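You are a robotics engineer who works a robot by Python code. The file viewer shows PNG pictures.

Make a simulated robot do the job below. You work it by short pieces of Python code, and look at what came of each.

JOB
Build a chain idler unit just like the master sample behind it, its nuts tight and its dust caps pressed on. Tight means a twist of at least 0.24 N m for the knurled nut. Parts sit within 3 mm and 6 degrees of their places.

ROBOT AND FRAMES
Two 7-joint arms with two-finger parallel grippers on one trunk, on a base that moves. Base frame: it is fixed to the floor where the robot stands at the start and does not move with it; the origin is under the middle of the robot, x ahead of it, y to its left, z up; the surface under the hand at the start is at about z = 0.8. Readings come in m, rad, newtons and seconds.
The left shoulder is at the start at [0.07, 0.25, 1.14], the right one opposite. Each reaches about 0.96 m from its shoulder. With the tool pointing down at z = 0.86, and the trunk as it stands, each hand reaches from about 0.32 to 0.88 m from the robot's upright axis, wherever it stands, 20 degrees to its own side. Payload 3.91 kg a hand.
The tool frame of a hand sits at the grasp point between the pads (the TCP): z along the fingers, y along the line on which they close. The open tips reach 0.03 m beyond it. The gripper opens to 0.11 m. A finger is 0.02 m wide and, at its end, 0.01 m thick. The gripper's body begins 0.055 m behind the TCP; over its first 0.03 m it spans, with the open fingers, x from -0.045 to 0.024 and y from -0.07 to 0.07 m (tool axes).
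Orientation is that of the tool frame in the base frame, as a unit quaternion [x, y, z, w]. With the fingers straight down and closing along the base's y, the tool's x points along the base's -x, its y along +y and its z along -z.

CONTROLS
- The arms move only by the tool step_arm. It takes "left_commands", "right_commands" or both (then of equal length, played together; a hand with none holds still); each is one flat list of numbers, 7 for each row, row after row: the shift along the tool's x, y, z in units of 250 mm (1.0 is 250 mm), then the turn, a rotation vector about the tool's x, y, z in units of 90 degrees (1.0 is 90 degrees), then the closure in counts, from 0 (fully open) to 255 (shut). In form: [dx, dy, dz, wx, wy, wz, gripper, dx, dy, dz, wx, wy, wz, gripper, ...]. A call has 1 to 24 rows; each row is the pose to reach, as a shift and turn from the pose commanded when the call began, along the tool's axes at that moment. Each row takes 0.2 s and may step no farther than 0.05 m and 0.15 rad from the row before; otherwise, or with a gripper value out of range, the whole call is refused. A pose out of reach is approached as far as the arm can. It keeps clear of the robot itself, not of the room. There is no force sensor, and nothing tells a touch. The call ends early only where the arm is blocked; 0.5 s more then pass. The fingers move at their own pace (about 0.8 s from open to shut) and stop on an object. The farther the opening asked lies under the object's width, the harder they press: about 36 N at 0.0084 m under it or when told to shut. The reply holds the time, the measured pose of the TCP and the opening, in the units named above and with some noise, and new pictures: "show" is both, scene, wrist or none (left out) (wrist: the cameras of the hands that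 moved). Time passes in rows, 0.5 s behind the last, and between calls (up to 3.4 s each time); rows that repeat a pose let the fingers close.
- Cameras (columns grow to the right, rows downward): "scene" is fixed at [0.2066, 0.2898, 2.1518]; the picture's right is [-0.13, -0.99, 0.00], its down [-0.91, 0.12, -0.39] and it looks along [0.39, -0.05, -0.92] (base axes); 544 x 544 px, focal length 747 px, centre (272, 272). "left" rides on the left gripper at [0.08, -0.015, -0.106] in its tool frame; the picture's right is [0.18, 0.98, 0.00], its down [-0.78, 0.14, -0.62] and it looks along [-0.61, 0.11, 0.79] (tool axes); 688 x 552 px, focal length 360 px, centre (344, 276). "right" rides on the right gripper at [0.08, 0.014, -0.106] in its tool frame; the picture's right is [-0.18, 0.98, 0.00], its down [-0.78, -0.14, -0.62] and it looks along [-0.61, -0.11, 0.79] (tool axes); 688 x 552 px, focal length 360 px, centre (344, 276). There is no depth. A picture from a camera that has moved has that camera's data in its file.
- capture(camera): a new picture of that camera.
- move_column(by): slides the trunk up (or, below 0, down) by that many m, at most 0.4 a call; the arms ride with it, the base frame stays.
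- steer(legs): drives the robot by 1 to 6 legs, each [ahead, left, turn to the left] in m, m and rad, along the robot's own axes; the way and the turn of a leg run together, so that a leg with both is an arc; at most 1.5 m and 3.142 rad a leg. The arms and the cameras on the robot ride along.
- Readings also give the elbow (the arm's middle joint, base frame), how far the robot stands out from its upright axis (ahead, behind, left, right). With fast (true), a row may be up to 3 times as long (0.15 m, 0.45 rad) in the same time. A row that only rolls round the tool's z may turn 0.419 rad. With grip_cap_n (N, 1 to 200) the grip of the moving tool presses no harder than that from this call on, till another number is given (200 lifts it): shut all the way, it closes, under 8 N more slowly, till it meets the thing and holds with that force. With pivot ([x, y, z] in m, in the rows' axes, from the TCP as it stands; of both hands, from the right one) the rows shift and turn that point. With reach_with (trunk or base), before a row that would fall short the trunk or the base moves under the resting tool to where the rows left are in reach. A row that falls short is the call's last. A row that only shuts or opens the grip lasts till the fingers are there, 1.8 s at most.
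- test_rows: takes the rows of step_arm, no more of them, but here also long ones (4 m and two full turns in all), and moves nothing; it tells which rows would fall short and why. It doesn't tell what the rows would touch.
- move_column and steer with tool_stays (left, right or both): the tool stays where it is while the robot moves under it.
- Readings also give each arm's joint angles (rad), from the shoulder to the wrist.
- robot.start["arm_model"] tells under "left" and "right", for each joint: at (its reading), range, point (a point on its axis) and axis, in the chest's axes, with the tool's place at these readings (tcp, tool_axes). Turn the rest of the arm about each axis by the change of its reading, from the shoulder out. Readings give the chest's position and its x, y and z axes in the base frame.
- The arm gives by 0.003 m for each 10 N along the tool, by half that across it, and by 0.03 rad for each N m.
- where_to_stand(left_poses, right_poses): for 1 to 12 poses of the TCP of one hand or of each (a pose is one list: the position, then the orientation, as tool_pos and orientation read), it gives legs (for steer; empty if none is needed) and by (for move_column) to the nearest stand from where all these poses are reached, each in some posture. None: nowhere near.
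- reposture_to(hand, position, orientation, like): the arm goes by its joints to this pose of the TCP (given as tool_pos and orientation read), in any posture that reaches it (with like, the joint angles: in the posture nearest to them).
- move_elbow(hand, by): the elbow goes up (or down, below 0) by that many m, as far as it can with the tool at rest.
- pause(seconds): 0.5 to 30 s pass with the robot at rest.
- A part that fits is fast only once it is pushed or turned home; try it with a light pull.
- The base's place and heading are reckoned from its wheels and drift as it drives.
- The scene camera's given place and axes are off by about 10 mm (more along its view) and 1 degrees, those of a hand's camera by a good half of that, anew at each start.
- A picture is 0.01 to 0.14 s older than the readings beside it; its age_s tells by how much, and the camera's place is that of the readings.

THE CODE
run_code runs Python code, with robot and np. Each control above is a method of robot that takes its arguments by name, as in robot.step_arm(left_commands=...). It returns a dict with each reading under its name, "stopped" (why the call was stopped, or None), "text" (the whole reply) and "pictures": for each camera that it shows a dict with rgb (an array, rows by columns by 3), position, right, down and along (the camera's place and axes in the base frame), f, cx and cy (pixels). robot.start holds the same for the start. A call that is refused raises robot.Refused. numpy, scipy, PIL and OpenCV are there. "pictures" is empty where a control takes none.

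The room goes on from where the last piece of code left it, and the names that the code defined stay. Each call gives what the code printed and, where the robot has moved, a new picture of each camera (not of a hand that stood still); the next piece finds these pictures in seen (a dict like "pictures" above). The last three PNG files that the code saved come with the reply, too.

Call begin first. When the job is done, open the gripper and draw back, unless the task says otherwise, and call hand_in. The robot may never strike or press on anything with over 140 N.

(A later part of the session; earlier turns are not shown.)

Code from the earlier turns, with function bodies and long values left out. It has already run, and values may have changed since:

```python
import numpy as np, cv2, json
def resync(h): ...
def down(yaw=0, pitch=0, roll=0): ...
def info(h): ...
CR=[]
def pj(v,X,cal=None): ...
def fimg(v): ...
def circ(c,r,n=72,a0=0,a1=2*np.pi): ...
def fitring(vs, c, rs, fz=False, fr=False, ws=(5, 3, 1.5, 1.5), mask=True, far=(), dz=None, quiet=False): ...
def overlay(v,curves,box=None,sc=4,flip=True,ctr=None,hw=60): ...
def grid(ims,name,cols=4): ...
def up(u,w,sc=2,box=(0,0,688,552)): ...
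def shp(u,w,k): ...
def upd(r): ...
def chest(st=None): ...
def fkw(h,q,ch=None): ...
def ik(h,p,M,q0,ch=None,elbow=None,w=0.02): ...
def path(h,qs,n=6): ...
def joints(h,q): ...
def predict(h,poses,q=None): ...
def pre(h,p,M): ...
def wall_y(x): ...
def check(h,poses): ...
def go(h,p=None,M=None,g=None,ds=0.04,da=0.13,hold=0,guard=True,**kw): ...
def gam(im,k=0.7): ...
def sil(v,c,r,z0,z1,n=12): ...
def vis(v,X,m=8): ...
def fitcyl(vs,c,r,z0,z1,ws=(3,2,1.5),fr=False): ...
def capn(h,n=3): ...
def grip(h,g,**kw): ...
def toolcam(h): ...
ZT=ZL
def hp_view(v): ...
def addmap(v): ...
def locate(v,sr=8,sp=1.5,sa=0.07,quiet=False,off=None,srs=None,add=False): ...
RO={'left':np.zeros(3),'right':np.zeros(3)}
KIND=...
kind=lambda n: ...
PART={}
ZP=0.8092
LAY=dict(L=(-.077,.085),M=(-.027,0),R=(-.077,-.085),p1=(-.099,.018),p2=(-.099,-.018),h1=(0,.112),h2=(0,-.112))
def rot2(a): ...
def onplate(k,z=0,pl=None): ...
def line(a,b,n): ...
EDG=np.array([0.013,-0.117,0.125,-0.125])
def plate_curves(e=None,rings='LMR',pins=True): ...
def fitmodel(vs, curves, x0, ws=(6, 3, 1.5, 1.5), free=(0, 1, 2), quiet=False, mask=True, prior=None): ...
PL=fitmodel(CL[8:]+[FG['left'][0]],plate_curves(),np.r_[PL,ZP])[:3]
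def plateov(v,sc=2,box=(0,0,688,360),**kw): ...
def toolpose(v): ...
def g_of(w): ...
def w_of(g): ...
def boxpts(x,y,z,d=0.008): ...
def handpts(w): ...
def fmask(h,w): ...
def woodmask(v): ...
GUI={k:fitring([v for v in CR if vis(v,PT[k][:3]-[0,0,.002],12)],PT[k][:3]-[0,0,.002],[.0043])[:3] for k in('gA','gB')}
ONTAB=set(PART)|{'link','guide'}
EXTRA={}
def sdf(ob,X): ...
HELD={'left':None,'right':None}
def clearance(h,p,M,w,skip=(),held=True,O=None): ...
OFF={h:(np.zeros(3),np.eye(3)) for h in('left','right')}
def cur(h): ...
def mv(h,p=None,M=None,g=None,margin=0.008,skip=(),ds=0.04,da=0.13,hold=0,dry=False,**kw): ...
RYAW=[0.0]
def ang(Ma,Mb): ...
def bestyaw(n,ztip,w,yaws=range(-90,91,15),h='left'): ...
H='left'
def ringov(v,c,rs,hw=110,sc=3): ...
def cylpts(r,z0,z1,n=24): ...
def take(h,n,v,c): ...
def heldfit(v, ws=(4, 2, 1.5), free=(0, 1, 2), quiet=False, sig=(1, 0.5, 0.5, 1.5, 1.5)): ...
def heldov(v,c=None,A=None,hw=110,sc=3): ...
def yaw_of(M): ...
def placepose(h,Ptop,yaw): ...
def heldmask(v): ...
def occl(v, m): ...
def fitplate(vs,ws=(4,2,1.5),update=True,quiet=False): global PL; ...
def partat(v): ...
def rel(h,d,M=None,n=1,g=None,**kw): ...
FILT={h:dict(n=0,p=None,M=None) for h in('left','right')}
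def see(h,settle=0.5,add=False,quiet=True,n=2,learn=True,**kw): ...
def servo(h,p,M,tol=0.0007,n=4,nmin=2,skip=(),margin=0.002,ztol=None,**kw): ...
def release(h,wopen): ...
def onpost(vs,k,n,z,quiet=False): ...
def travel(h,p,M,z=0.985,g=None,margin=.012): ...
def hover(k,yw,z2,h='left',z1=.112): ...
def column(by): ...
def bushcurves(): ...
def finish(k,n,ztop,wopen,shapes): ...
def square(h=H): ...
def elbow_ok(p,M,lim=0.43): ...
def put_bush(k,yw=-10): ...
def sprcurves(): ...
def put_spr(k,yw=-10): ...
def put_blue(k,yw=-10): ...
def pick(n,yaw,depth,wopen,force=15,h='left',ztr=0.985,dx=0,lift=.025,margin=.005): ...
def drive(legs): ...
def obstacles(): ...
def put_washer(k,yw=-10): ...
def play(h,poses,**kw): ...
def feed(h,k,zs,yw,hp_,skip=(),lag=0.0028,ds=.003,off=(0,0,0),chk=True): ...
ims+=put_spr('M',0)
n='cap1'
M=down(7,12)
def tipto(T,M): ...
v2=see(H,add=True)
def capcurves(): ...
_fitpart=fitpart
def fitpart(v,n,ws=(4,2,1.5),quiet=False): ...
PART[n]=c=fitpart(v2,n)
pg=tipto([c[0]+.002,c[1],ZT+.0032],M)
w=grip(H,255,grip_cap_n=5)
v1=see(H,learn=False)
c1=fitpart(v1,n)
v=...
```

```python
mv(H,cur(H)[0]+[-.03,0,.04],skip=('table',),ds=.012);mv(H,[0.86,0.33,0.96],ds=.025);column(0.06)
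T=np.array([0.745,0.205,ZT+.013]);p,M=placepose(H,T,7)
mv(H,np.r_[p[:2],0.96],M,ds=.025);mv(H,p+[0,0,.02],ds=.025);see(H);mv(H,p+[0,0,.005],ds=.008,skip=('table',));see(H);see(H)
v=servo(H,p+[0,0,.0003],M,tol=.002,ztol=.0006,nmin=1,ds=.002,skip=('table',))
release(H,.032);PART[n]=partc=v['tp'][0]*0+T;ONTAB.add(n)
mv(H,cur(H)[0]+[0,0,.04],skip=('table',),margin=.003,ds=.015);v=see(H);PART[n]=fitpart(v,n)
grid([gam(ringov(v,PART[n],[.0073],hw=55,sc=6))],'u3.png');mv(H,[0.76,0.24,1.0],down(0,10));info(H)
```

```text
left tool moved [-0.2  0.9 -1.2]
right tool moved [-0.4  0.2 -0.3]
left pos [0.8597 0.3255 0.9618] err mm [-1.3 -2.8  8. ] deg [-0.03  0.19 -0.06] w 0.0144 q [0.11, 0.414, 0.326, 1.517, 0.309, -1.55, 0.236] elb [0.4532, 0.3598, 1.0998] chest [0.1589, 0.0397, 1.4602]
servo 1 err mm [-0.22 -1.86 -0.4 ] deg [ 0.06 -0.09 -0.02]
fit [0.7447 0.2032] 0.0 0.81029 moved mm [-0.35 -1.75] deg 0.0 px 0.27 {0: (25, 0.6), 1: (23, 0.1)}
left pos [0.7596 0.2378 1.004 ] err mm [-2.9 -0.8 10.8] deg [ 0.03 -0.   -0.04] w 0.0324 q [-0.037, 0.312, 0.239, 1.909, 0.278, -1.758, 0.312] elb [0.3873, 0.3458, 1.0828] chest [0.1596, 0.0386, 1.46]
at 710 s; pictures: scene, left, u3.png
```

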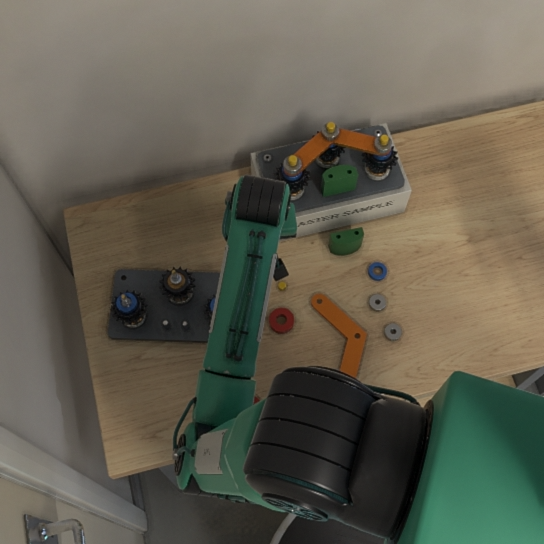

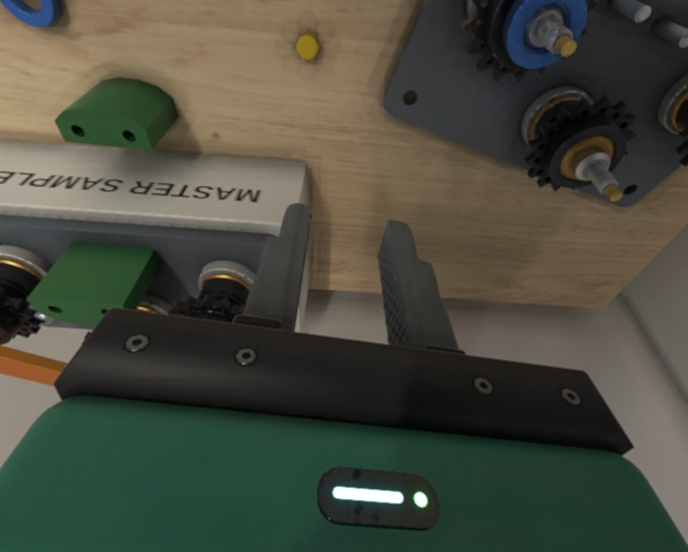

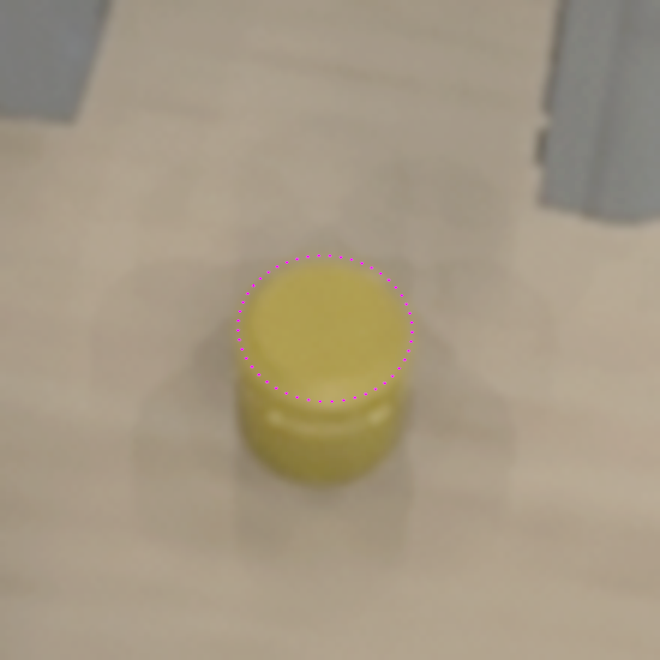

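```python
def resee(h,big=False):
    resync(h);FILT[h]['p']=None;OFF[h]=(np.array([0,.0008,-.0015]),np.eye(3))
    v=see(h,quiet=False,**(dict(srs=(30,8,3),sp=10,sa=0.6) if big else {}));return v
def column(by):
    upd(robot.move_column(by=by,tool_stays='both'));resync('right');resee('left');info('left')
drive([[0,0,0.448]]);drive([[0,-0.10,0]])
RYAW[0]=0;v=resee(H,True)
```

```text
left pos [0.7598 0.2385 1.0046] err mm [0. 0. 0.] deg [0. 0. 0.] w 0.0324 q [0.346, 0.099, -0.244, 1.588, 0.133, -1.73, 0.251] elb [0.3772, 0.3289, 1.094] chest [0.1598, 0.0381, 1.46]
right pos [ 0.5974 -0.2956  1.0626] err mm [0. 0. 0.] deg [0. 0. 0.] w 0.1098 q [0.201, 1.105, -0.639, 2.178, 0.798, -1.316, 0.681] elb [0.2809, -0.5621, 1.2761] chest [0.1598, 0.0381, 1.46]
[0.1577, 0.0414, 0.004] [0.64, 0.29, 0.348, 0.689]
left pos [0.7599 0.2422 1.0043] err mm [0. 0. 0.] deg [0. 0. 0.] w 0.0324 q [0.326, 0.232, -0.126, 1.59, 0.244, -1.709, 0.133] elb [0.3711, 0.2804, 1.1011] chest [0.1606, -0.0597, 1.4597]
right pos [ 0.5966 -0.2931  1.0624] err mm [0. 0. 0.] deg [0. 0. 0.] w 0.1098 q [0.311, 0.84, -0.763, 2.213, 0.632, -1.553, 0.794] elb [0.3228, -0.598, 1.2016] chest [0.1606, -0.0597, 1.4597]
[0.1528, -0.0584, 0.008] [0.64, 0.29, 0.405, 0.621]
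loc n 631 px 0.06 d mm [-0.45 -1.84  0.47] deg [ 0.02  0.07 -0.17]
at 717 s; pictures: scene, left
```

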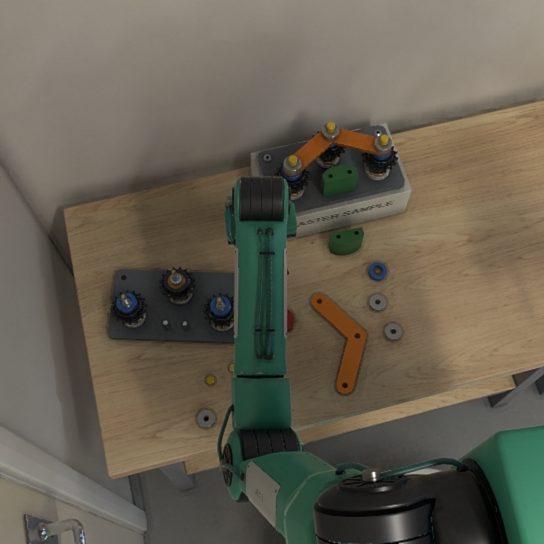

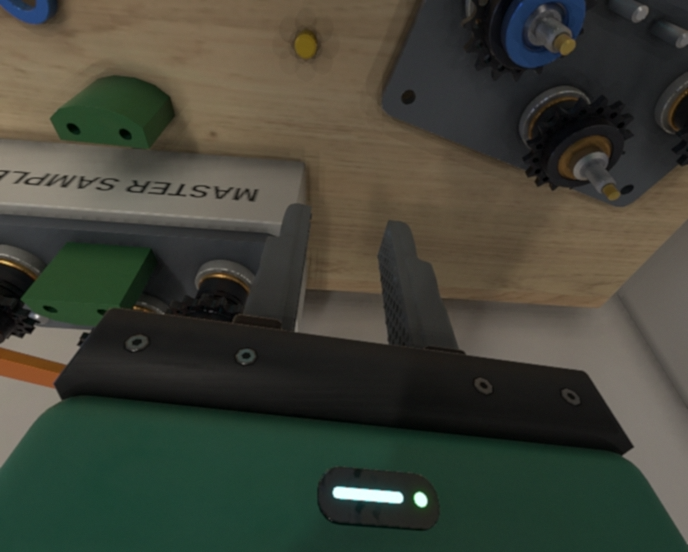

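```python
RYAW[0]=np.radians(-0.15);RO['left']=np.array([-.0003,-.0013,0]);RO['right']=np.array([-.001,-.0013,-.0017])
mv(H,[0.75,0.05,0.97],down(7));bestyaw('blue1',ZT+.001,.054,(-10,0,7,15))
ims=pick('blue1',7,.0094,.054,force=6,ztr=.93)
mv(H,[0.74,0.04,0.93],ds=.02);mv(H,[0.73,0.22,0.98],ds=.03);elbow_ok(np.r_[onplate('M')[:2],.98],down(-5))
ims+=put_blue('M',-5);grid(ims,'u4.png',2)
```

```text
-10 [(0.0273, 'f:guide'), (0.03, 'b:guide'), (0.0408, 'b:plinth')]
0 [(0.03, 'b:guide'), (0.0347, 'f:guide'), (0.0399, 'f:nut1')]
7 [(0.0304, 'b:guide'), (0.0364, 'f:nut1'), (0.0397, 'f:guide')]
15 [(0.0308, 'b:guide'), (0.0326, 'f:nut1'), (0.0436, 'f:guide')]
clear [(0.0306, 'b:guide'), (0.0364, 'f:nut1'), (0.0397, 'f:guide')]
fit [0.7525 0.0146] 0.0 0.80789 moved mm [0.04 0.05] deg 0.0 px 0.16 {0: (42, 0.0), 1: (34, 0.1)}
servo 2 err mm [0.1  0.36 0.08] deg [ 0.26  0.21 -0.04]
fit [0.7526 0.0155] 0.0 0.80789 moved mm [0.09 0.87] deg 0.0 px 0.17 {0: (22, -0.0), 1: (34, 0.0)}
w 0.033 0.033 in tool [ 0.27  0.1  20.56] tilt [0.24 0.25]
held shift mm [0.   0.05 0.02] tilt [0. 0. 0.] n [22, 35] res 0.26 c [ 0.27  0.15 20.58]
left pos [0.7512 0.0161 0.86  ] err mm [-0.8  0.4  0. ] deg [ 0.08  0.2  -0.14] w 0.033 q [0.417, -0.12, -0.323, 1.047, 0.023, -1.484, 0.461] elb [0.4056, 0.1357, 1.108] chest [0.161, -0.0621, 1.4608]
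fit [0.7802 0.395 ] -9.25 0.8092 moved mm [ 0.09 -0.03] deg -0.0 px 0.22 {0: (40, -0.0), 1: (13, 1.4), 2: (10, -0.1), 3: (12, 0.3), 4: (24, -0.1), 5: (24, -0.3), 7: (16, -0.2), 8: (16, -0.3)}
servo 4 err mm [-0.03 -1.05  0.63] deg [-0.03 -0.12 -0.13]
fit [0.7802 0.395 ] -9.25 0.8092 moved mm [-0.05  0.03] deg 0.0 px 0.23 {0: (35, -0.0), 1: (11, -1.7), 2: (10, -0.0), 3: (11, 0.4), 4: (24, 0.0), 5: (24, -0.3), 7: (16, -0.2), 8: (16, -0.3)}
held shift mm [ 0.29 -0.1  -0.16] tilt [0. 0. 0.] n [22, 35] res 0.23 c [ 0.56  0.   20.4 ]
servo 5 err mm [ 0.34 -0.54  0.09] deg [-0.02  0.01  0.37]
part at [ 0.34 -0.55 90.69]
left pos [0.7524 0.3972 0.9224] err mm [-0.9 -2.1 -0.1] deg [0.18 0.02 0.15] w 0.033 q [0.396, 0.4, -0.04, 1.173, 0.382, -1.585, -0.201] elb [0.3834, 0.3442, 1.1285] chest [0.1607, -0.0602, 1.4602]
z 70.0 dev [ 0.1 -0.7  1.4] [ 0.1   0.1  -0.11] slip [0.  0.  0.3] plate [-0.1 -0.1] w 0.033
z 63.8 dev [-0.1 -0.4  0.7] [ 0.06  0.05 -0.14] slip [0.  0.  0.3] plate [-0.1 -0.1] w 0.033
blue1 on M top at mm 73.0 expected 73.80000000000001
fit [0.7802 0.3949] -9.26 0.8092 moved mm [ 0.06 -0.08] deg -0.02 px 0.22 {0: (43, -0.1), 1: (13, 1.4), 2: (11, 0.0), 3: (12, 0.4), 4: (24, -0.1), 5: (24, -0.1), 6: (16, -0.1), 7: (16, -0.2)}
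blue1 on M top at mm 73.6 expected 73.80000000000001
at 755 s; pictures: scene, left, u4.png
```

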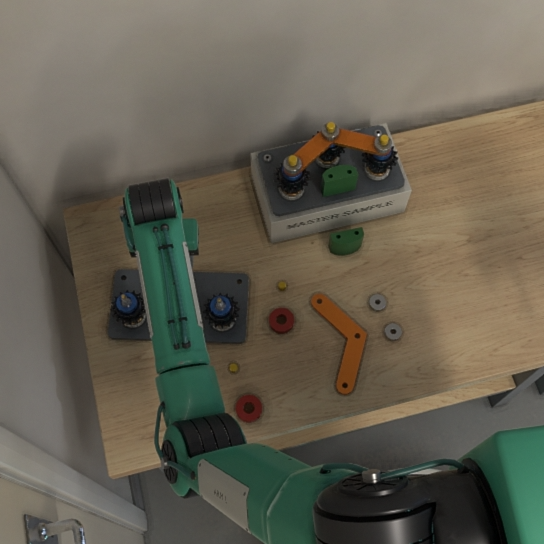

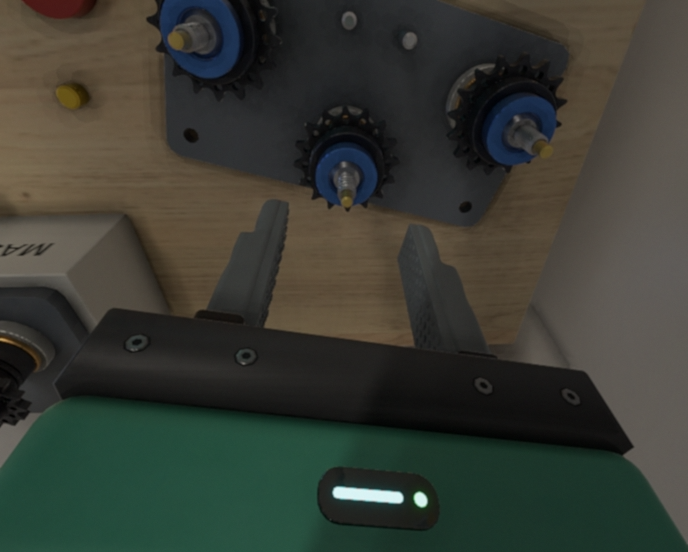

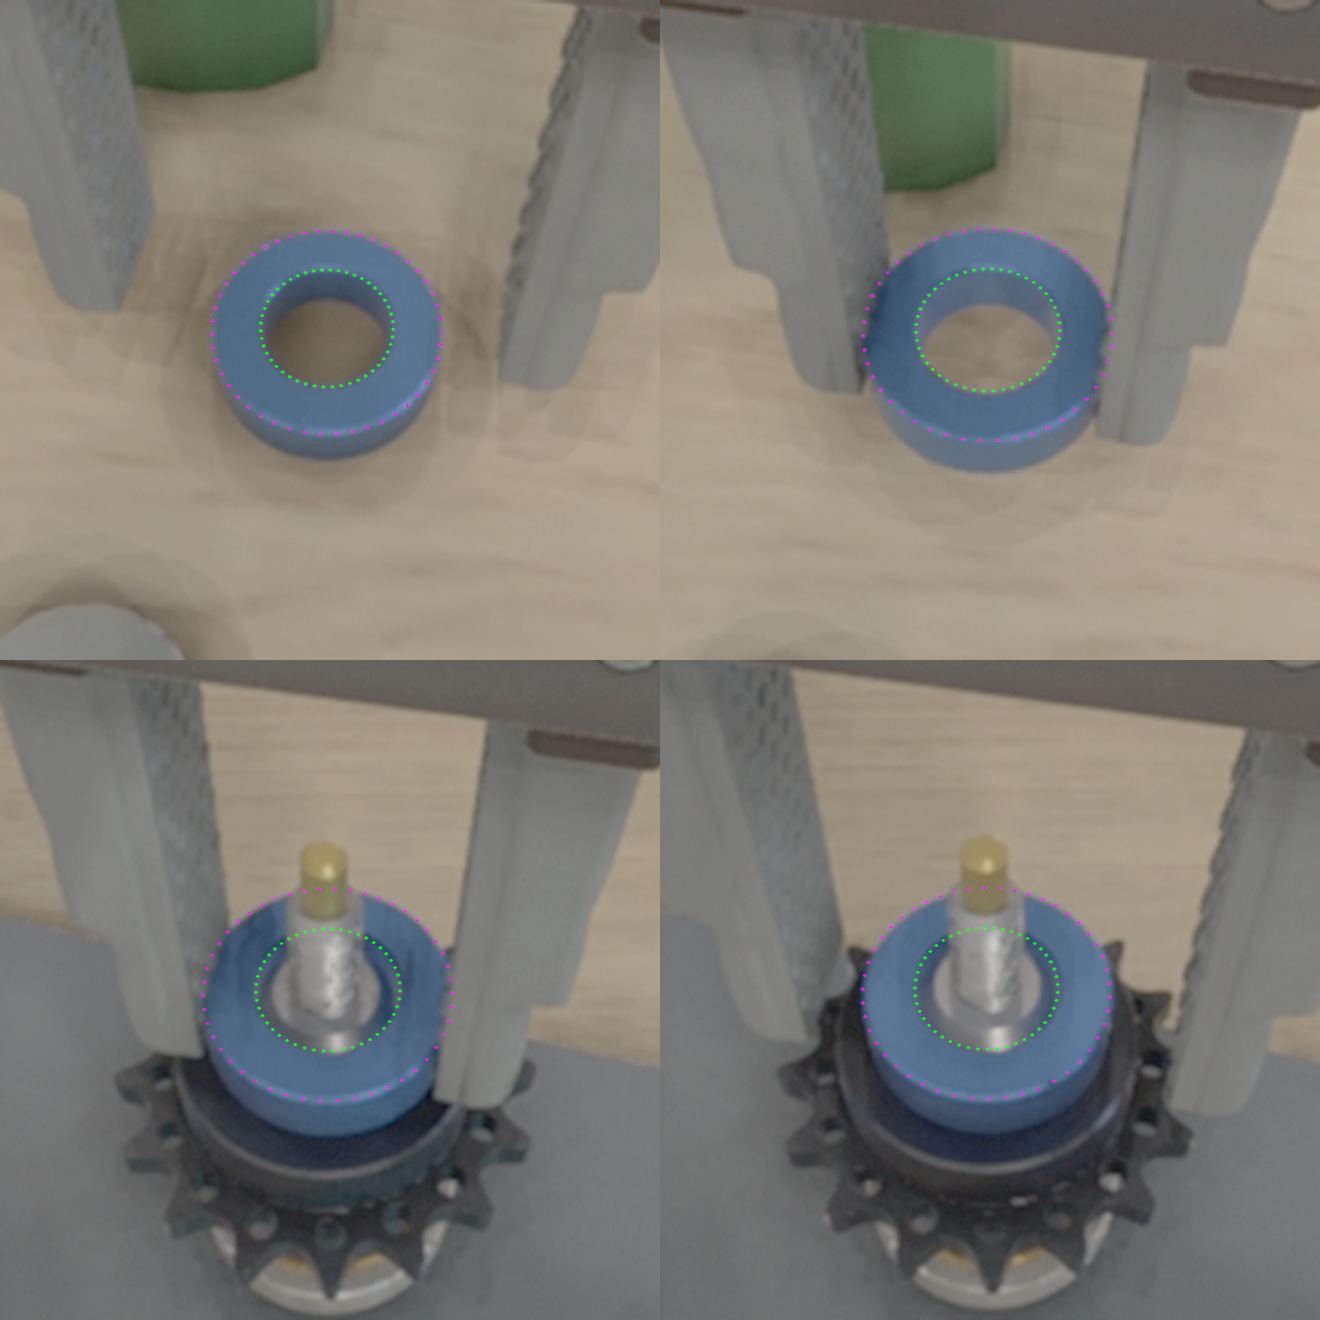

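```python
gc=(GUI['gA']+GUI['gB'])/2;d=GUI['gB']-GUI['gA'];gy=np.arctan2(-d[0],d[1]);GP=np.r_[gc[:2],gy,ZT+.0558];print(GP,np.degrees(gy))
mv(H,[0.74,0.22,0.98]);mv(H,[0.78,0.07,0.95],down(5.7),g=g_of(.076));vg1=see(H,add=True)
mv(H,[0.805,0.067,0.91],margin=.006);vg2=see(H,add=True);info(H)
def localortho(v,x,ext=(-.035,.035,-.04,.04),res=.0001,z=0):
    a=np.arange(ext[1],ext[0],-res);b=np.arange(ext[3],ext[2],-res);A_,B_=np.meshgrid(a,b,indexing='ij')
    Pw=np.stack([A_,B_,0*A_+z],-1)@rot2(x[2]).T+[x[0],x[1],x[3]];uv=pj(v,Pw).astype(np.float32);im=gam(cv2.remap(v['rgb'],uv[...,0],uv[...,1],cv2.INTER_CUBIC),.55).copy()
    for i in np.where(np.abs((a*1000+5)%10-5)<res*500)[0]: im[i,::6]=255
    for j in np.where(np.abs((b*1000+5)%10-5)<res*500)[0]: im[::6,j]=255
    return im
grid([localortho(u,GP) for u in(vg2,CR[4])],'g1.png')
```

```text
[ 0.815   0.0682 -3.0428  0.8531] -174.3399062512937
left pos [0.8073 0.0697 0.9139] err mm [ 1.8 -0.8  1.6] deg [-0.2  -0.06  0.04] w 0.0762 q [0.532, -0.054, -0.274, 1.044, 0.098, -1.564, 0.363] elb [0.4428, 0.1651, 1.1239] chest [0.1622, -0.0614, 1.4604]
at 761 s; pictures: scene, left, g1.png
```

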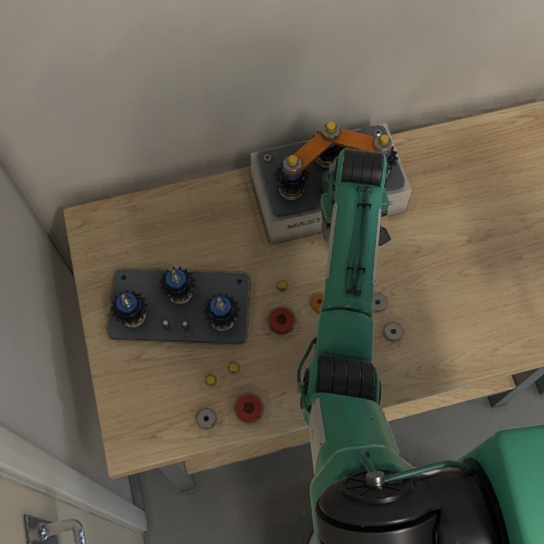

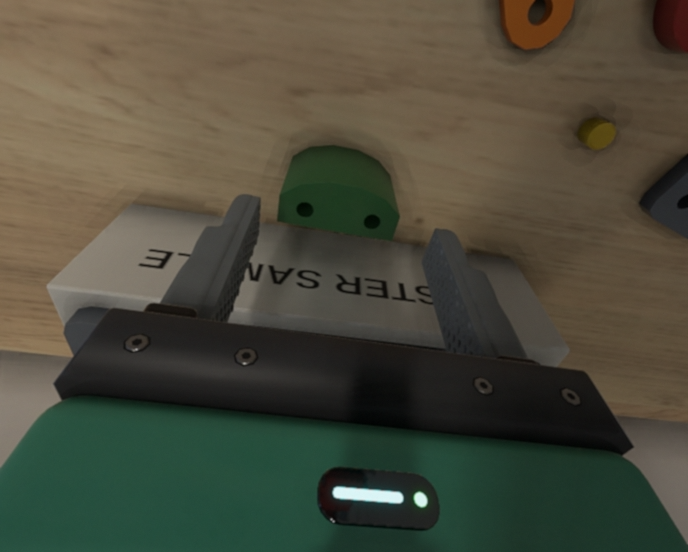

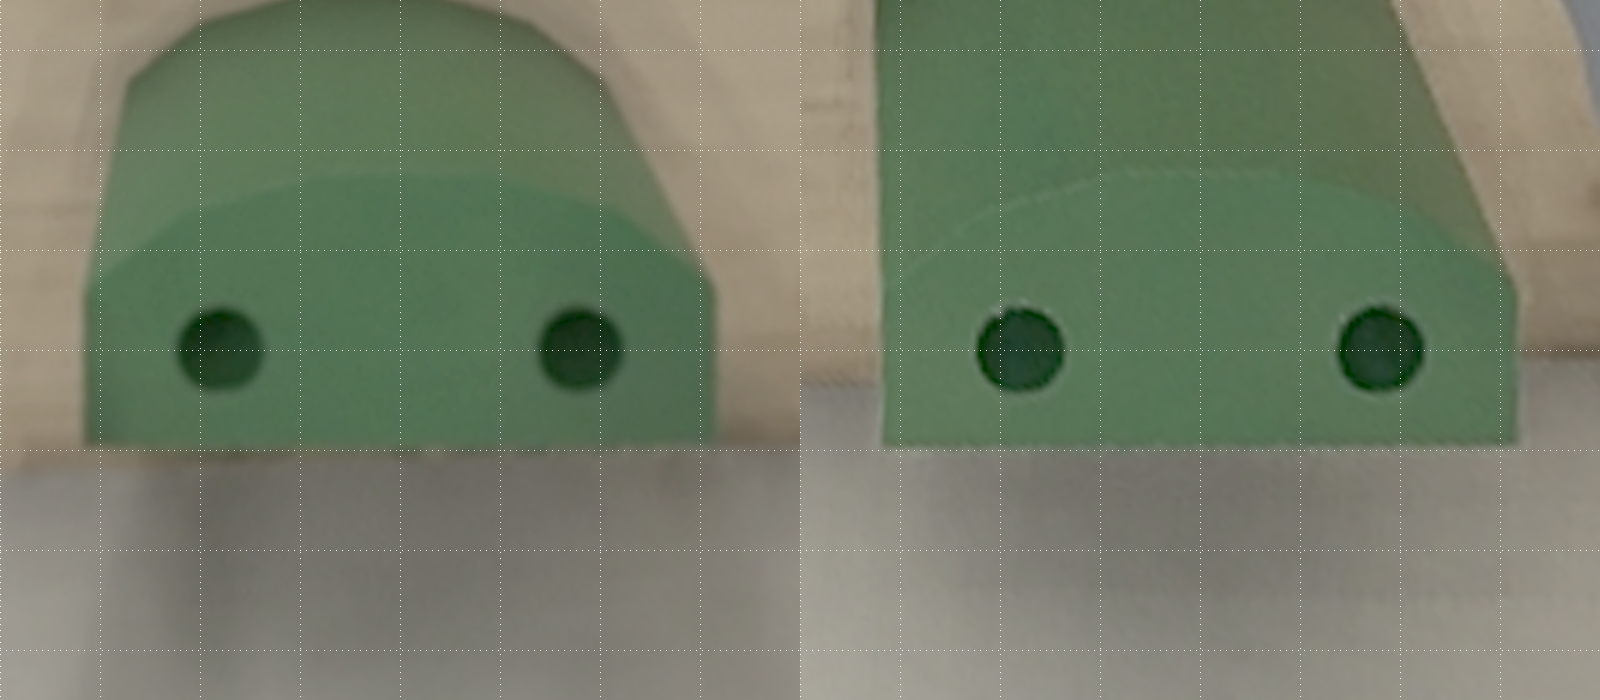

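```python
_obst2=obstacles
def obstacles():
    O=_obst2();O['mguide']=('b',.853,.074,np.radians(7.9),.029,.06,-.033,.033,0,.958)
    if 'guide' in ONTAB: O['guide']=('b',GP[0],GP[1],GP[2],-.0095,.018,-.0317,.0317,0,ZT+.056)
    return O
def guidecurves(bottom=True):
    cs=[(circ([0,y,0],.0043,24),0) for y in(.018,-.018)]+[(line((-.0095,.029,0),(-.0095,-.029,0),30),1)]
    if bottom:
        pts=[(.0062,-.0317),(.0141,-.0205),(.0179,-.0075),(.0179,.0075),(.0141,.0205),(.0062,.0317)]
        cs+=[(line((*np.array(a)*.85+np.array(b)*.15,-.0558),(*np.array(a)*.15+np.array(b)*.85,-.0558),6),-1) for a,b in zip(pts[:-1],pts[1:])]
    return cs
GP=fitmodel([vg1,vg2],guidecurves(False),GP,ws=(2,1.5));fitmodel([vg2],guidecurves(),GP,ws=(2,1.5))
M=down(np.degrees(GP[2])+180);pg=np.r_[GP[:2],GP[3]-.021+.03];print(clearance(H,pg,M,.076,skip=('table',)))
mv(H,pg+[0,0,.028],M,ds=.01,margin=.004);v=see(H);GP=fitmodel([v],guidecurves(False),GP,ws=(2,1.5));see(H)
v=servo(H,pg,M,tol=.0008,margin=.003,ds=.007)
w=grip(H,255,grip_cap_n=12);v1=see(H,learn=False);x=fitmodel([v1],guidecurves(False),GP,ws=(3,2,1.5));print(w)
p,Mt=v1['tp'];c1=np.array([x[0],x[1],x[3]]);ONTAB.discard('guide')
KIND['guid']=dict(h=.0558,rs=(.0043,),far=(0,),r=.03)
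HELD[H]=dict(n='guide',c=Mt.T@(c1-p),A=Mt.T@rot2(x[2]),curves=guidecurves())
HELD[H]['pts']=boxpts((-.0095,.018),(-.0317,.0317),(-.0558,0))@HELD[H]['A'].T+HELD[H]['c'];print(HELD[H]['c']*1000,HELD[H]['A'])
heldfit(v1,free=(0,1,3,4,5),sig=(1,.5,.2,2,2))
mv(H,cur(H)[0]+[0,0,.005],skip=('table','h:'),margin=.001,ds=.003);v2=see(H,settle=2);heldfit(v2,free=(0,1,3,4,5),sig=(1,.5,.2,2,2));print(v2['w'])
grid([gam(heldov(u,hw=120)) for u in(v1,v2)],'g2.png')
```

```text
fit [0.8151 0.0682] -174.19 0.85309 moved mm [ 0.09 -0.01] deg 0.15 px 0.16 {0: (48, 0.1), 1: (48, 0.1), 2: (60, -0.1)}
fit [0.815  0.0682] -174.17 0.85309 moved mm [-0.06 -0.  ] deg 0.02 px 0.14 {0: (24, -0.0), 1: (24, 0.1), 2: (30, -0.2), 3: (6, -0.3), 4: (6, -0.2), 5: (6, 0.2), 6: (6, -0.0), 7: (6, -0.7)}
[(0.0063, 'f:guide'), (0.0137, 'b:ms0'), (0.0161, 'b:mguide')]
fit [0.8151 0.0682] -174.36 0.85309 moved mm [-0.05 -0.03] deg -0.17 px 0.11 {0: (24, -0.1), 1: (24, -0.0), 2: (30, -0.1)}
servo 2 err mm [-0.22  0.32 -0.91] deg [0.14 0.01 0.04]
fit [0.815  0.0686] -174.23 0.85309 moved mm [-0.02  0.43] deg 0.13 px 0.16 {0: (24, -0.2), 1: (24, -0.1), 2: (30, -0.1)}
0.0641
[0.4117 0.1067 8.2735] [[ 1.      0.0015  0.0039]
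 [ 0.0015 -1.      0.0048]
 [ 0.0039 -0.0048 -1.    ]]
held shift mm [ 0.01 -0.01  0.  ] tilt [-0.19  0.   -0.14] n [24, 24, 30, 6, 6, 6, 6, 6] res 0.26 c [0.42 0.1  8.27]
held shift mm [ 0.01 -0.02  0.  ] tilt [-0.17  0.02 -0.12] n [24, 24, 30, 6, 6, 6, 6, 6] res 0.29 c [0.42 0.09 8.27]
0.0639
at 771 s; pictures: scene, left, g2.png
```

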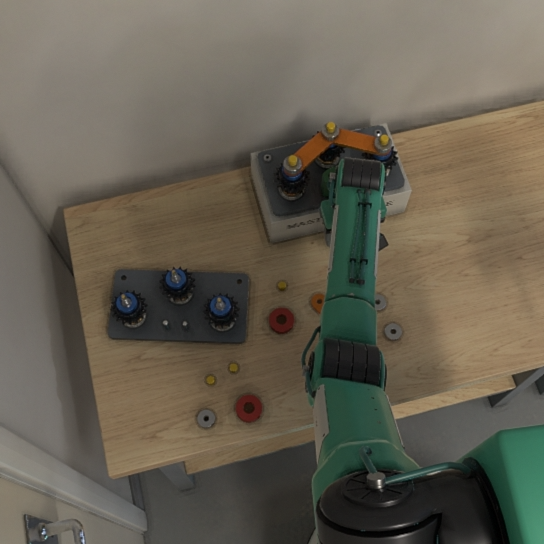

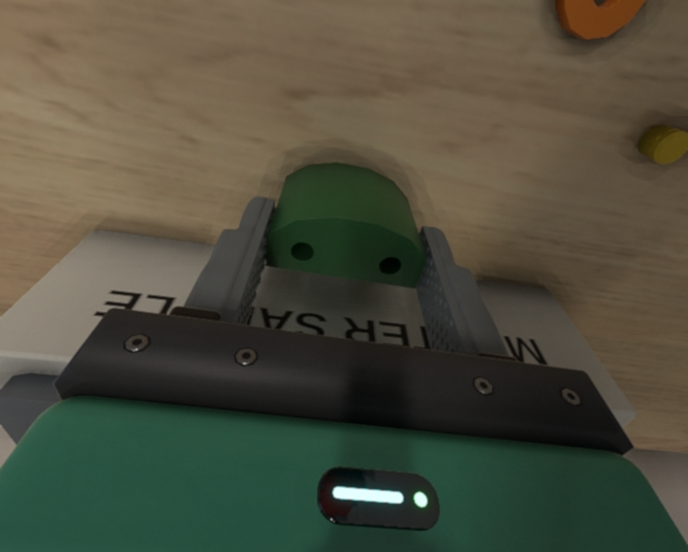

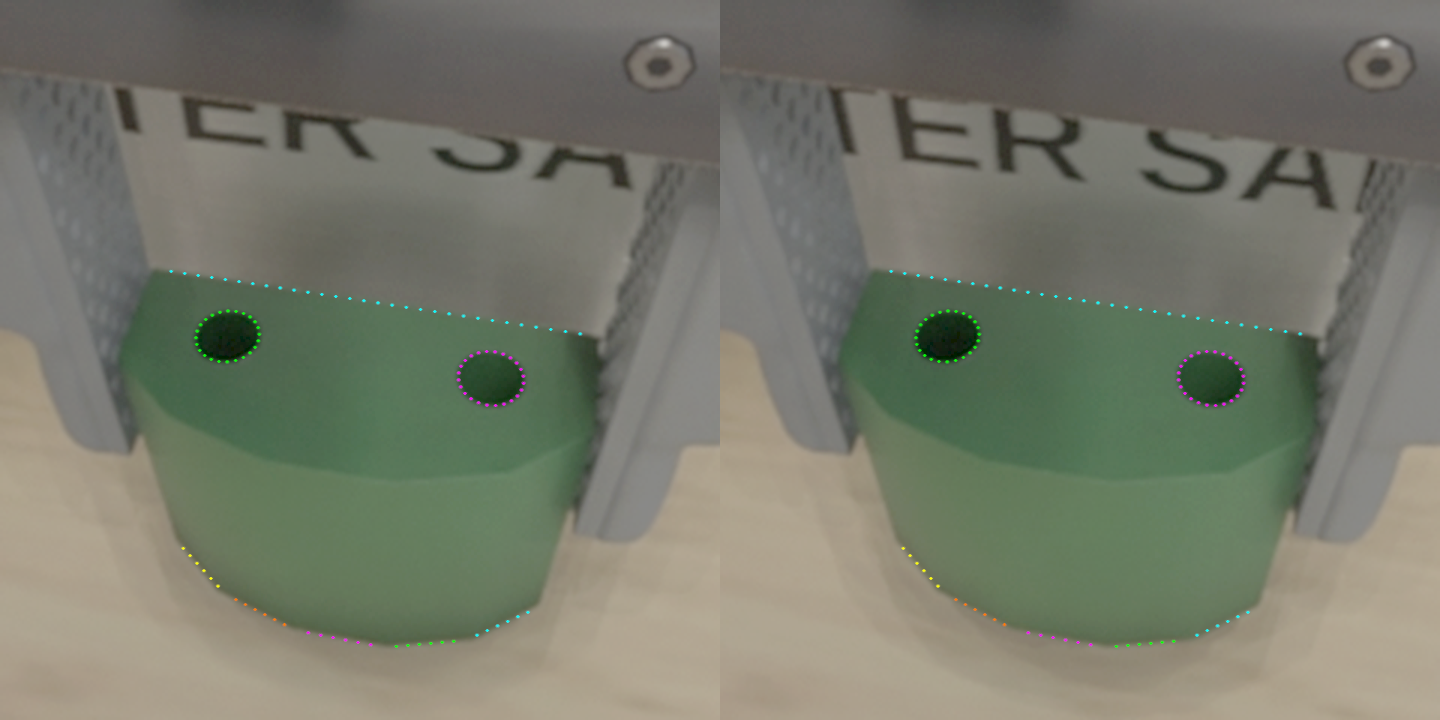

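```python
c2,A2=heldfit(v2,free=(0,1,3,4,5),sig=(1,.5,.2,2,2));HELD[H]['c'],HELD[H]['A']=c2,A2
LAY['G']=(-.099,0)
def guidepose(z):
    Hd=HELD[H];M=rot2(PL[2])@Hd['A'].T;return onplate('G',z+.0558)-M@Hd['c'],M
mv(H,cur(H)[0]+[-.03,0,.03],skip=('table',),ds=.015,margin=.004);mv(H,[0.70,0.13,0.96],ds=.03)
mv(H,[0.67,0.18,0.99],down(60));info(H)
p,M=guidepose(.125)
pre(H,[0.66,0.3,1.0],down(130));
mv(H,[0.66,0.3,1.0],down(130));info(H);o=pre(H,p,M)
```

```text
held shift mm [ 0.01 -0.02  0.  ] tilt [-0.17  0.02 -0.12] n [24, 24, 30, 6, 6, 6, 6, 6] res 0.29 c [0.42 0.09 8.27]
left pos [0.6696 0.1816 0.9935] err mm [-0.6  0.4  1.8] deg [-0.08  0.12  0.15] w 0.0639 q [0.178, -0.089, 0.054, 1.761, -0.099, -1.932, 0.974] elb [0.3133, 0.1566, 1.0709] chest [0.1585, -0.0612, 1.4597]
pred q [ 0.29 -0.2   0.49  1.74 -0.32 -1.9   1.72] err 0.0 elb [0.352 0.121 1.088] max y 0.152
left pos [0.6601 0.3001 1.    ] err mm [-0.1 -1.1 -1.7] deg [0.12 0.23 0.2 ] w 0.0639 q [0.264, -0.164, 0.449, 1.761, -0.272, -1.923, 1.768] elb [0.3458, 0.1364, 1.0848] chest [0.1588, -0.0609, 1.4601]
pred q [ 0.46 -0.09  0.72  1.55 -0.37 -1.84  2.23] err 0.0 elb [0.413 0.169 1.109] max y 0.169
at 778 s; pictures: scene, left
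```

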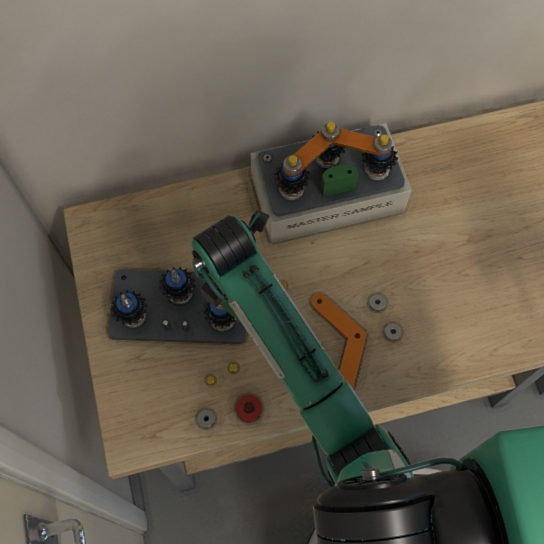

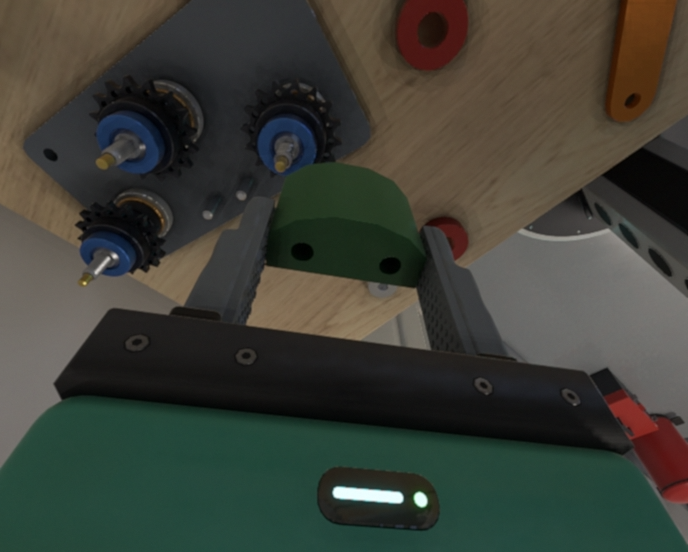

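```python
mv(H,p,M);v=see(H);fitplate([v],update=False);ims=[plateov(v,sc=1.3,rings='')]
p,M=guidepose(.07);mv(H,p,M,ds=.015,margin=.004);v=see(H);fitplate([v],update=False)
p,M=guidepose(.040);v=servo(H,p,M,ds=.008,nmin=3,n=5,tol=.0005);fitplate([v],update=False);heldfit(v,free=(0,1,3,4,5),sig=(1,.5,.2,2,2));info(H)
ims+=[plateov(v,sc=1.3,rings='')];grid(ims,'g3.png',1)
```

```text
fit [0.7801 0.3949] -9.29 0.8092 moved mm [-0.11 -0.08] deg -0.02 px 0.22 {1: (9, -1.5), 2: (5, -0.7), 3: (15, -0.1), 5: (24, -0.4), 6: (16, -0.1), 7: (16, -0.2)}
fit [0.7819 0.3945] -9.93 0.8092 moved mm [ 1.72 -0.42] deg -0.66 px 0.35 {1: (8, 0.0), 3: (15, 0.2), 5: (23, -0.6)}
servo 5 err mm [0.24 0.34 0.46] deg [ 0.07  0.04 -0.11]
fit [0.7817 0.3945] -10.19 0.8092 moved mm [ 1.52 -0.48] deg -0.93 px 0.45 {1: (9, 0.2), 2: (4, 1.0), 3: (14, -0.0), 5: (21, -0.5)}
held shift mm [-0.08  0.01  0.  ] tilt [-0.04  0.2  -0.11] n [24, 24, 30, 3, 4, 2, 5, 6] res 0.12 c [0.35 0.1  8.27]
left pos [0.6819 0.411  0.9149] err mm [ 2.  -0.3 -0.4] deg [ 0.21  0.34 -0.21] w 0.0641 q [0.408, -0.087, 0.759, 1.396, -0.333, -1.639, 2.253] elb [0.3987, 0.1691, 1.1009] chest [0.1602, -0.0604, 1.4607]
at 788 s; pictures: scene, left, g3.png
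```

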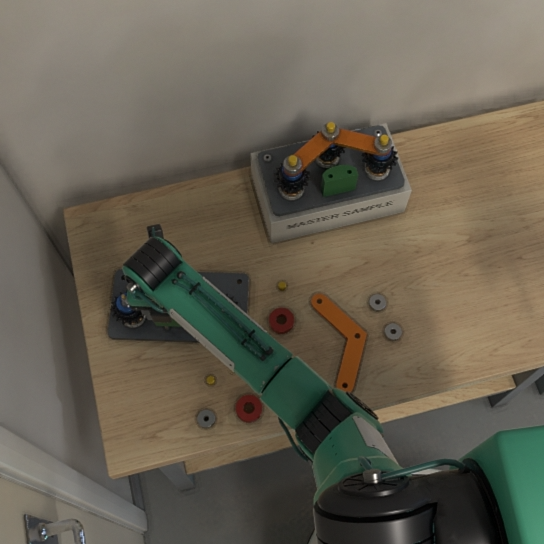

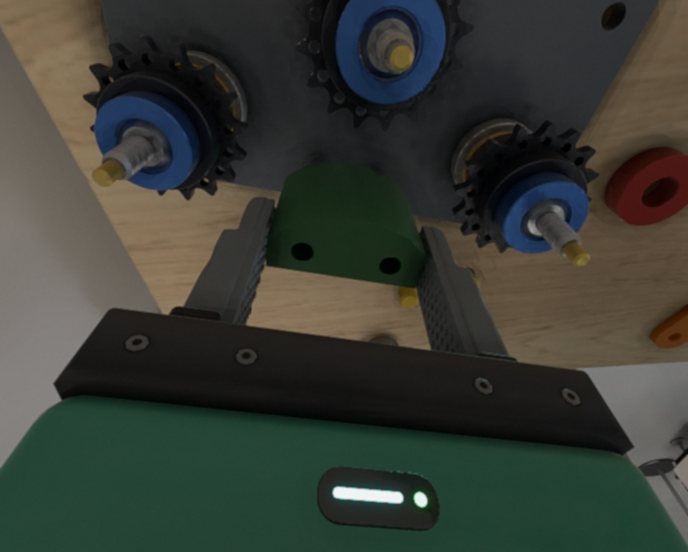

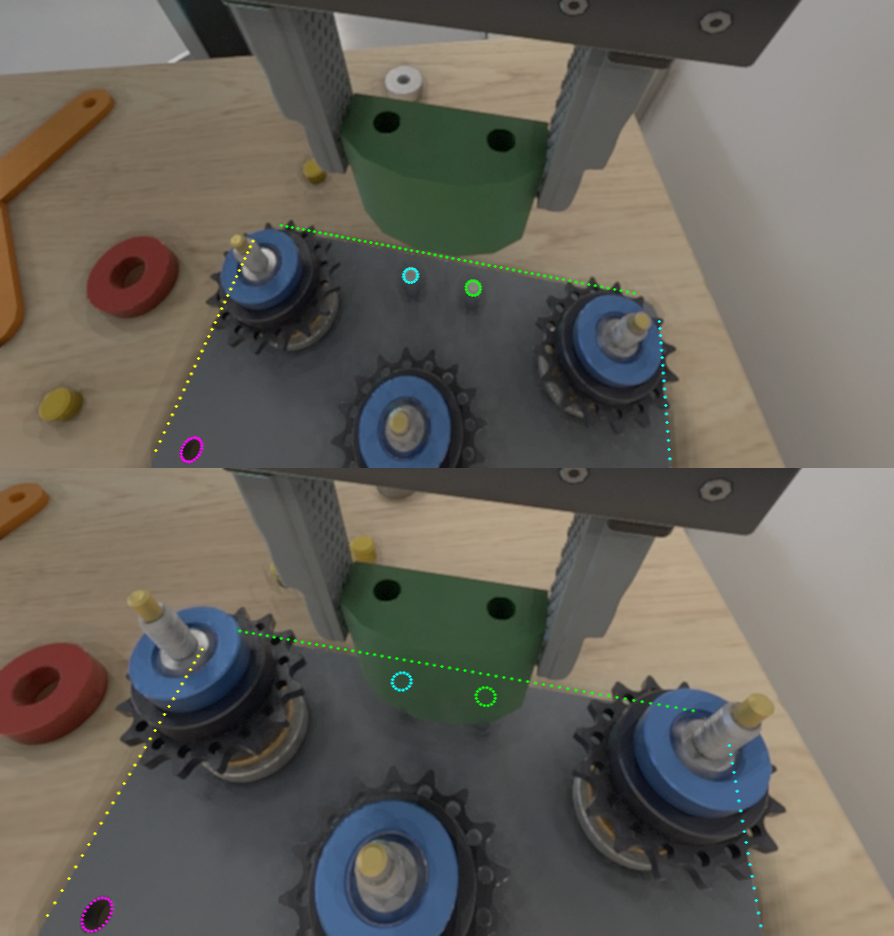

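```python
u=dict(v);u['mask']=occl(v,heldmask(v))
x=fitmodel([u],[plate_curves()[1]],np.r_[PL,ZP],ws=(6,3,1.5),free=(0,),prior=[.01]);EDG[1]+=(x[:2]-PL[:2])@rot2(PL[2])[:2,0];print(EDG)
fitplate([v],update=False)
for k in 'LMR': 
    x=fitring([v],onplate(k,.1035),[.0032],fz=True,fr=True,ws=(2,1.5),far=(1,),quiet=True);print(k,(x[:2]-onplate(k)[:2])*1000)
grid([gam(overlay(v,[circ(onplate(k,z),r,24)[0] for z,r in((.1035,.0032),(.0733,.0178))],ctr=onplate(k,.09),hw=60,sc=4)) for k in 'LMR'],'g4.png')
p_,M_=v['tp'];Hd=HELD[H]
for y,kk in((.018,'p1'),(-.018,'p2')): print(kk,(p_+M_@(Hd['c']+Hd['A']@[0,y,-.0558])-onplate(kk))*1000)
```

```text
fit [0.7827 0.3949] -9.26 0.8092 moved mm [2.49 0.  ] deg 0.0 px 0.12 {0: (9, -0.0)}
[ 0.0178 -0.1217  0.13   -0.1299]
fit [0.7802 0.3951] -9.28 0.8092 moved mm [0.01 0.13] deg -0.01 px 0.14 {1: (9, 0.0), 2: (4, 0.0), 3: (15, 0.0), 5: (21, -0.6)}
L [-0.3344  0.1542]
M [-0.3884  0.0601]
R [-0.1653 -0.5971]
p1 [ 0.2289  0.4195 40.477 ]
p2 [ 0.1602  0.4308 40.4352]
at 788 s; pictures: g4.png
```

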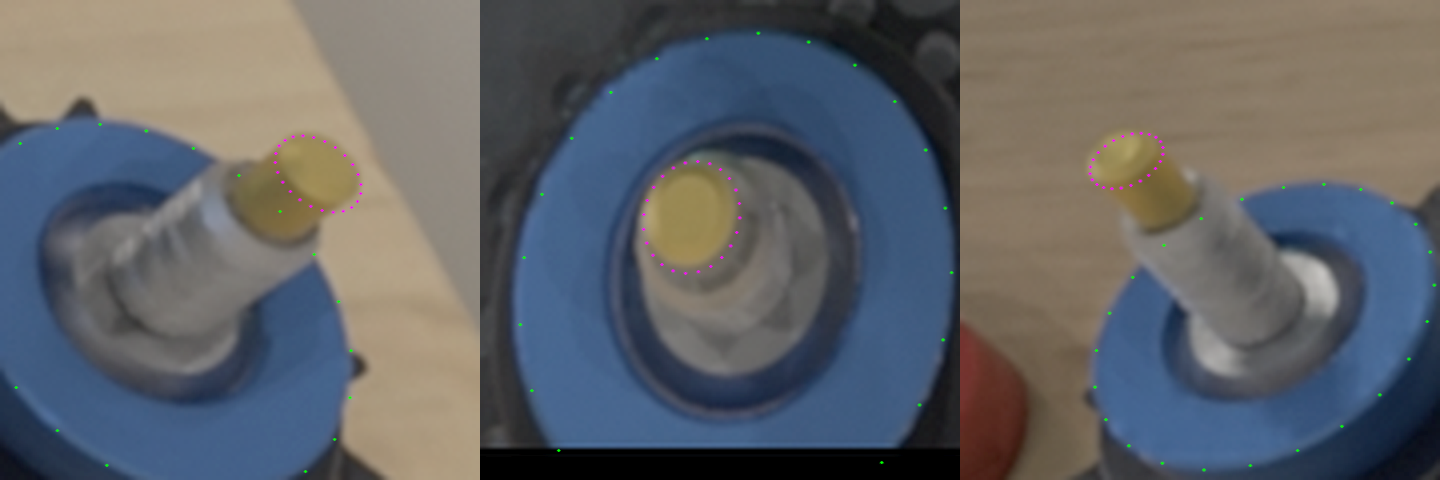

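```python
def feedpose(fn,zs,lag=.0025,ds=.002,skip=(),k='G'):
    for z in zs:
        p,M=fn(z);mv(H,p,M,ds=ds,skip=('h:',)+tuple(skip),margin=.001)
        v=see(H,learn=False);c,A=heldfit(v,quiet=True,free=(1,2,3,4,5),sig=(1,1,3,2,2));pl=fitplate([v],update=False,quiet=True)
        print('z',round(z*1000,1),'dev',(v['dev'][0]*1000).round(1),v['dev'][1].round(2),'slip',((c-HELD[H]['c'])*1000).round(1),ang(A,HELD[H]['A']).round(1),'plate',((onplate(k,pl=pl)-onplate(k))[:2]*1000).round(1),'w',v['w'])
        if v['dev'][0][2]>lag or (c-HELD[H]['c'])[2]<-.002: print('RESISTS');return v,False
    return v,True
p,M=guidepose(.035);v=servo(H,p,M,ds=.003,nmin=2,n=5,tol=.0004,skip=('h:p',))
v,ok=feedpose(guidepose,[.030,.026,.020,.011,.003])
grid([gam(heldov(v,hw=120))],'g5.png')
```

```text
servo 5 err mm [-0.82 -0.39  0.21] deg [-0.26 -0.19  0.04]
z 30.0 dev [ 0.4 -0.3  1.5] [0.16 0.19 0.04] slip [ 0.   0.  -0.1] [ 0.1  0.2 -0.1] plate [0.  0.2] w 0.0641
z 26.0 dev [ 0.2 -0.9  0.8] [0.17 0.15 0.03] slip [ 0.   0.  -0.1] [ 0.1  0.1 -0. ] plate [0.1 0.2] w 0.0641
z 20.0 dev [ 0.4 -0.9  1. ] [0.19 0.18 0.02] slip [ 0.  -0.  -0.1] [-0.1  0.1 -0.2] plate [0.  0.1] w 0.0641
z 11.0 dev [-0.1 -0.7  0.3] [0.17 0.16 0.04] slip [ 0.  -0.  -0.1] [ 0.   0.1 -0.1] plate [0.  0.3] w 0.0641
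z 3.0 dev [-0.1 -0.8  1.5] [ 0.28  0.07 -0.02] slip [ 0.  -0.  -0.1] [-0.1  0.1 -0.1] plate [0.1 0.2] w 0.0641
at 801 s; pictures: scene, left, g5.png
```

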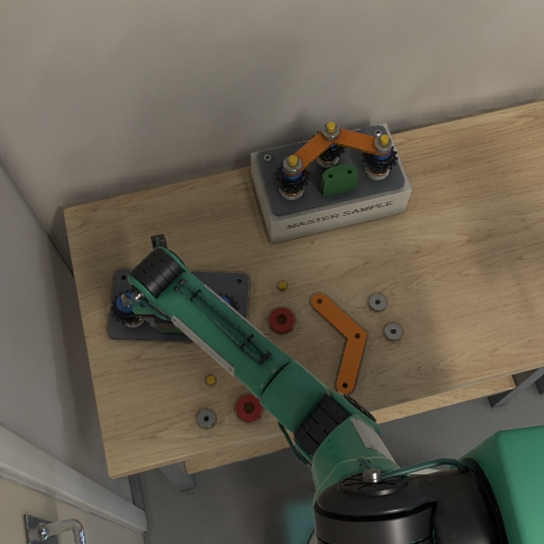

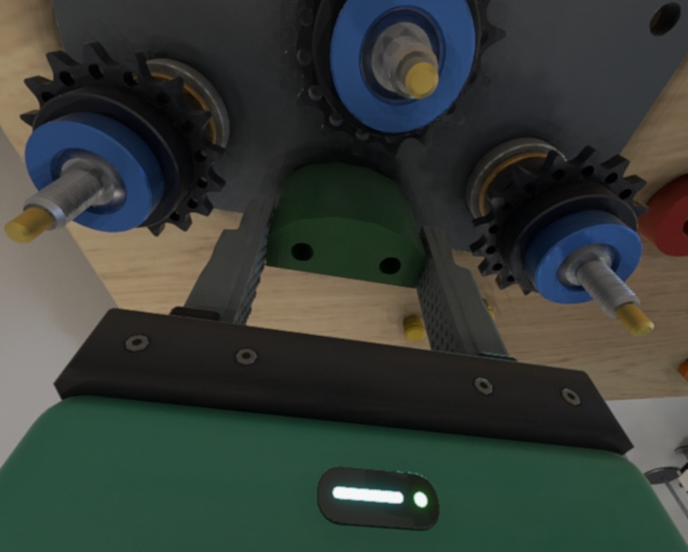

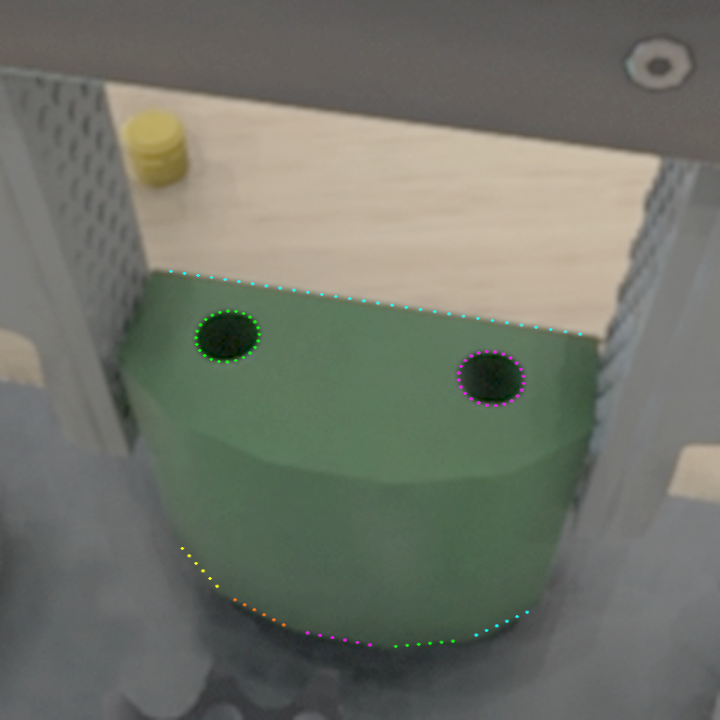

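```python
v,ok=feedpose(guidepose,[-.001,-.004],lag=.006)
print('guide bottom mm',(partat(v)[2]-.0558-ZP)*1000)
p,M=guidepose(-.0005);mv(H,p,M,skip=('h:',),margin=.001,ds=.002)
release(H,.0705);v=see(H,learn=False)
GP=fitmodel([v],guidecurves(False),np.r_[onplate('G')[:2],PL[2],ZP+.0558],ws=(3,2,1.5),free=(0,1,2,3));print((GP[3]-ZP)*1000)
mv(H,np.r_[cur(H)[0][:2],ZP+.11],margin=.002,ds=.012);v2=see(H)
mv(H,np.r_[cur(H)[0][:2],ZP+.17],margin=.002);v3=see(H)
GP=fitmodel([v,v2,v3],guidecurves(False),GP,ws=(2,1.5),free=(0,1,2,3));print((GP[3]-ZP)*1000,(GP[:2]-onplate('G')[:2])*1000,np.degrees(GP[2]-PL[2]))
EXTRA['guide']=(-.1085,-.081,-.0317,.0317,0,.056);fitplate([v3],update=False)
```

```text
z -1.0 dev [ 0.  -0.9  1.3] [0.32 0.16 0.03] slip [ 0.  -0.  -0.1] [ 0.1 -0.1  0. ] plate [-0.4  0.1] w 0.0639
z -4.0 dev [-0.1 -0.7  4. ] [0.25 0.09 0.08] slip [ 0.  -0.  -0.3] [-0.  -0.   0.1] plate [-0.5  0.2] w 0.0639
guide bottom mm -0.0425886338177861
fit [0.6822 0.4103] -9.21 0.8652 moved mm [-0.29 -0.58] deg 0.06 px 0.05 {0: (24, -0.0), 1: (24, 0.0), 2: (30, -0.0)}
56.00061898734554
fit [0.6823 0.4103] -9.2 0.86522 moved mm [0.03 0.03] deg 0.01 px 0.09 {0: (72, 0.1), 1: (72, 0.1), 2: (90, -0.0)}
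56.02406570708385 [-0.2613 -0.5465] 0.06444362927806886
fit [0.7802 0.3951] -9.33 0.8092 moved mm [0.02 0.17] deg -0.07 px 0.23 {1: (17, -0.0), 2: (4, -0.4), 3: (15, 0.2), 5: (20, -0.3)}
at 809 s; pictures: scene, left
```

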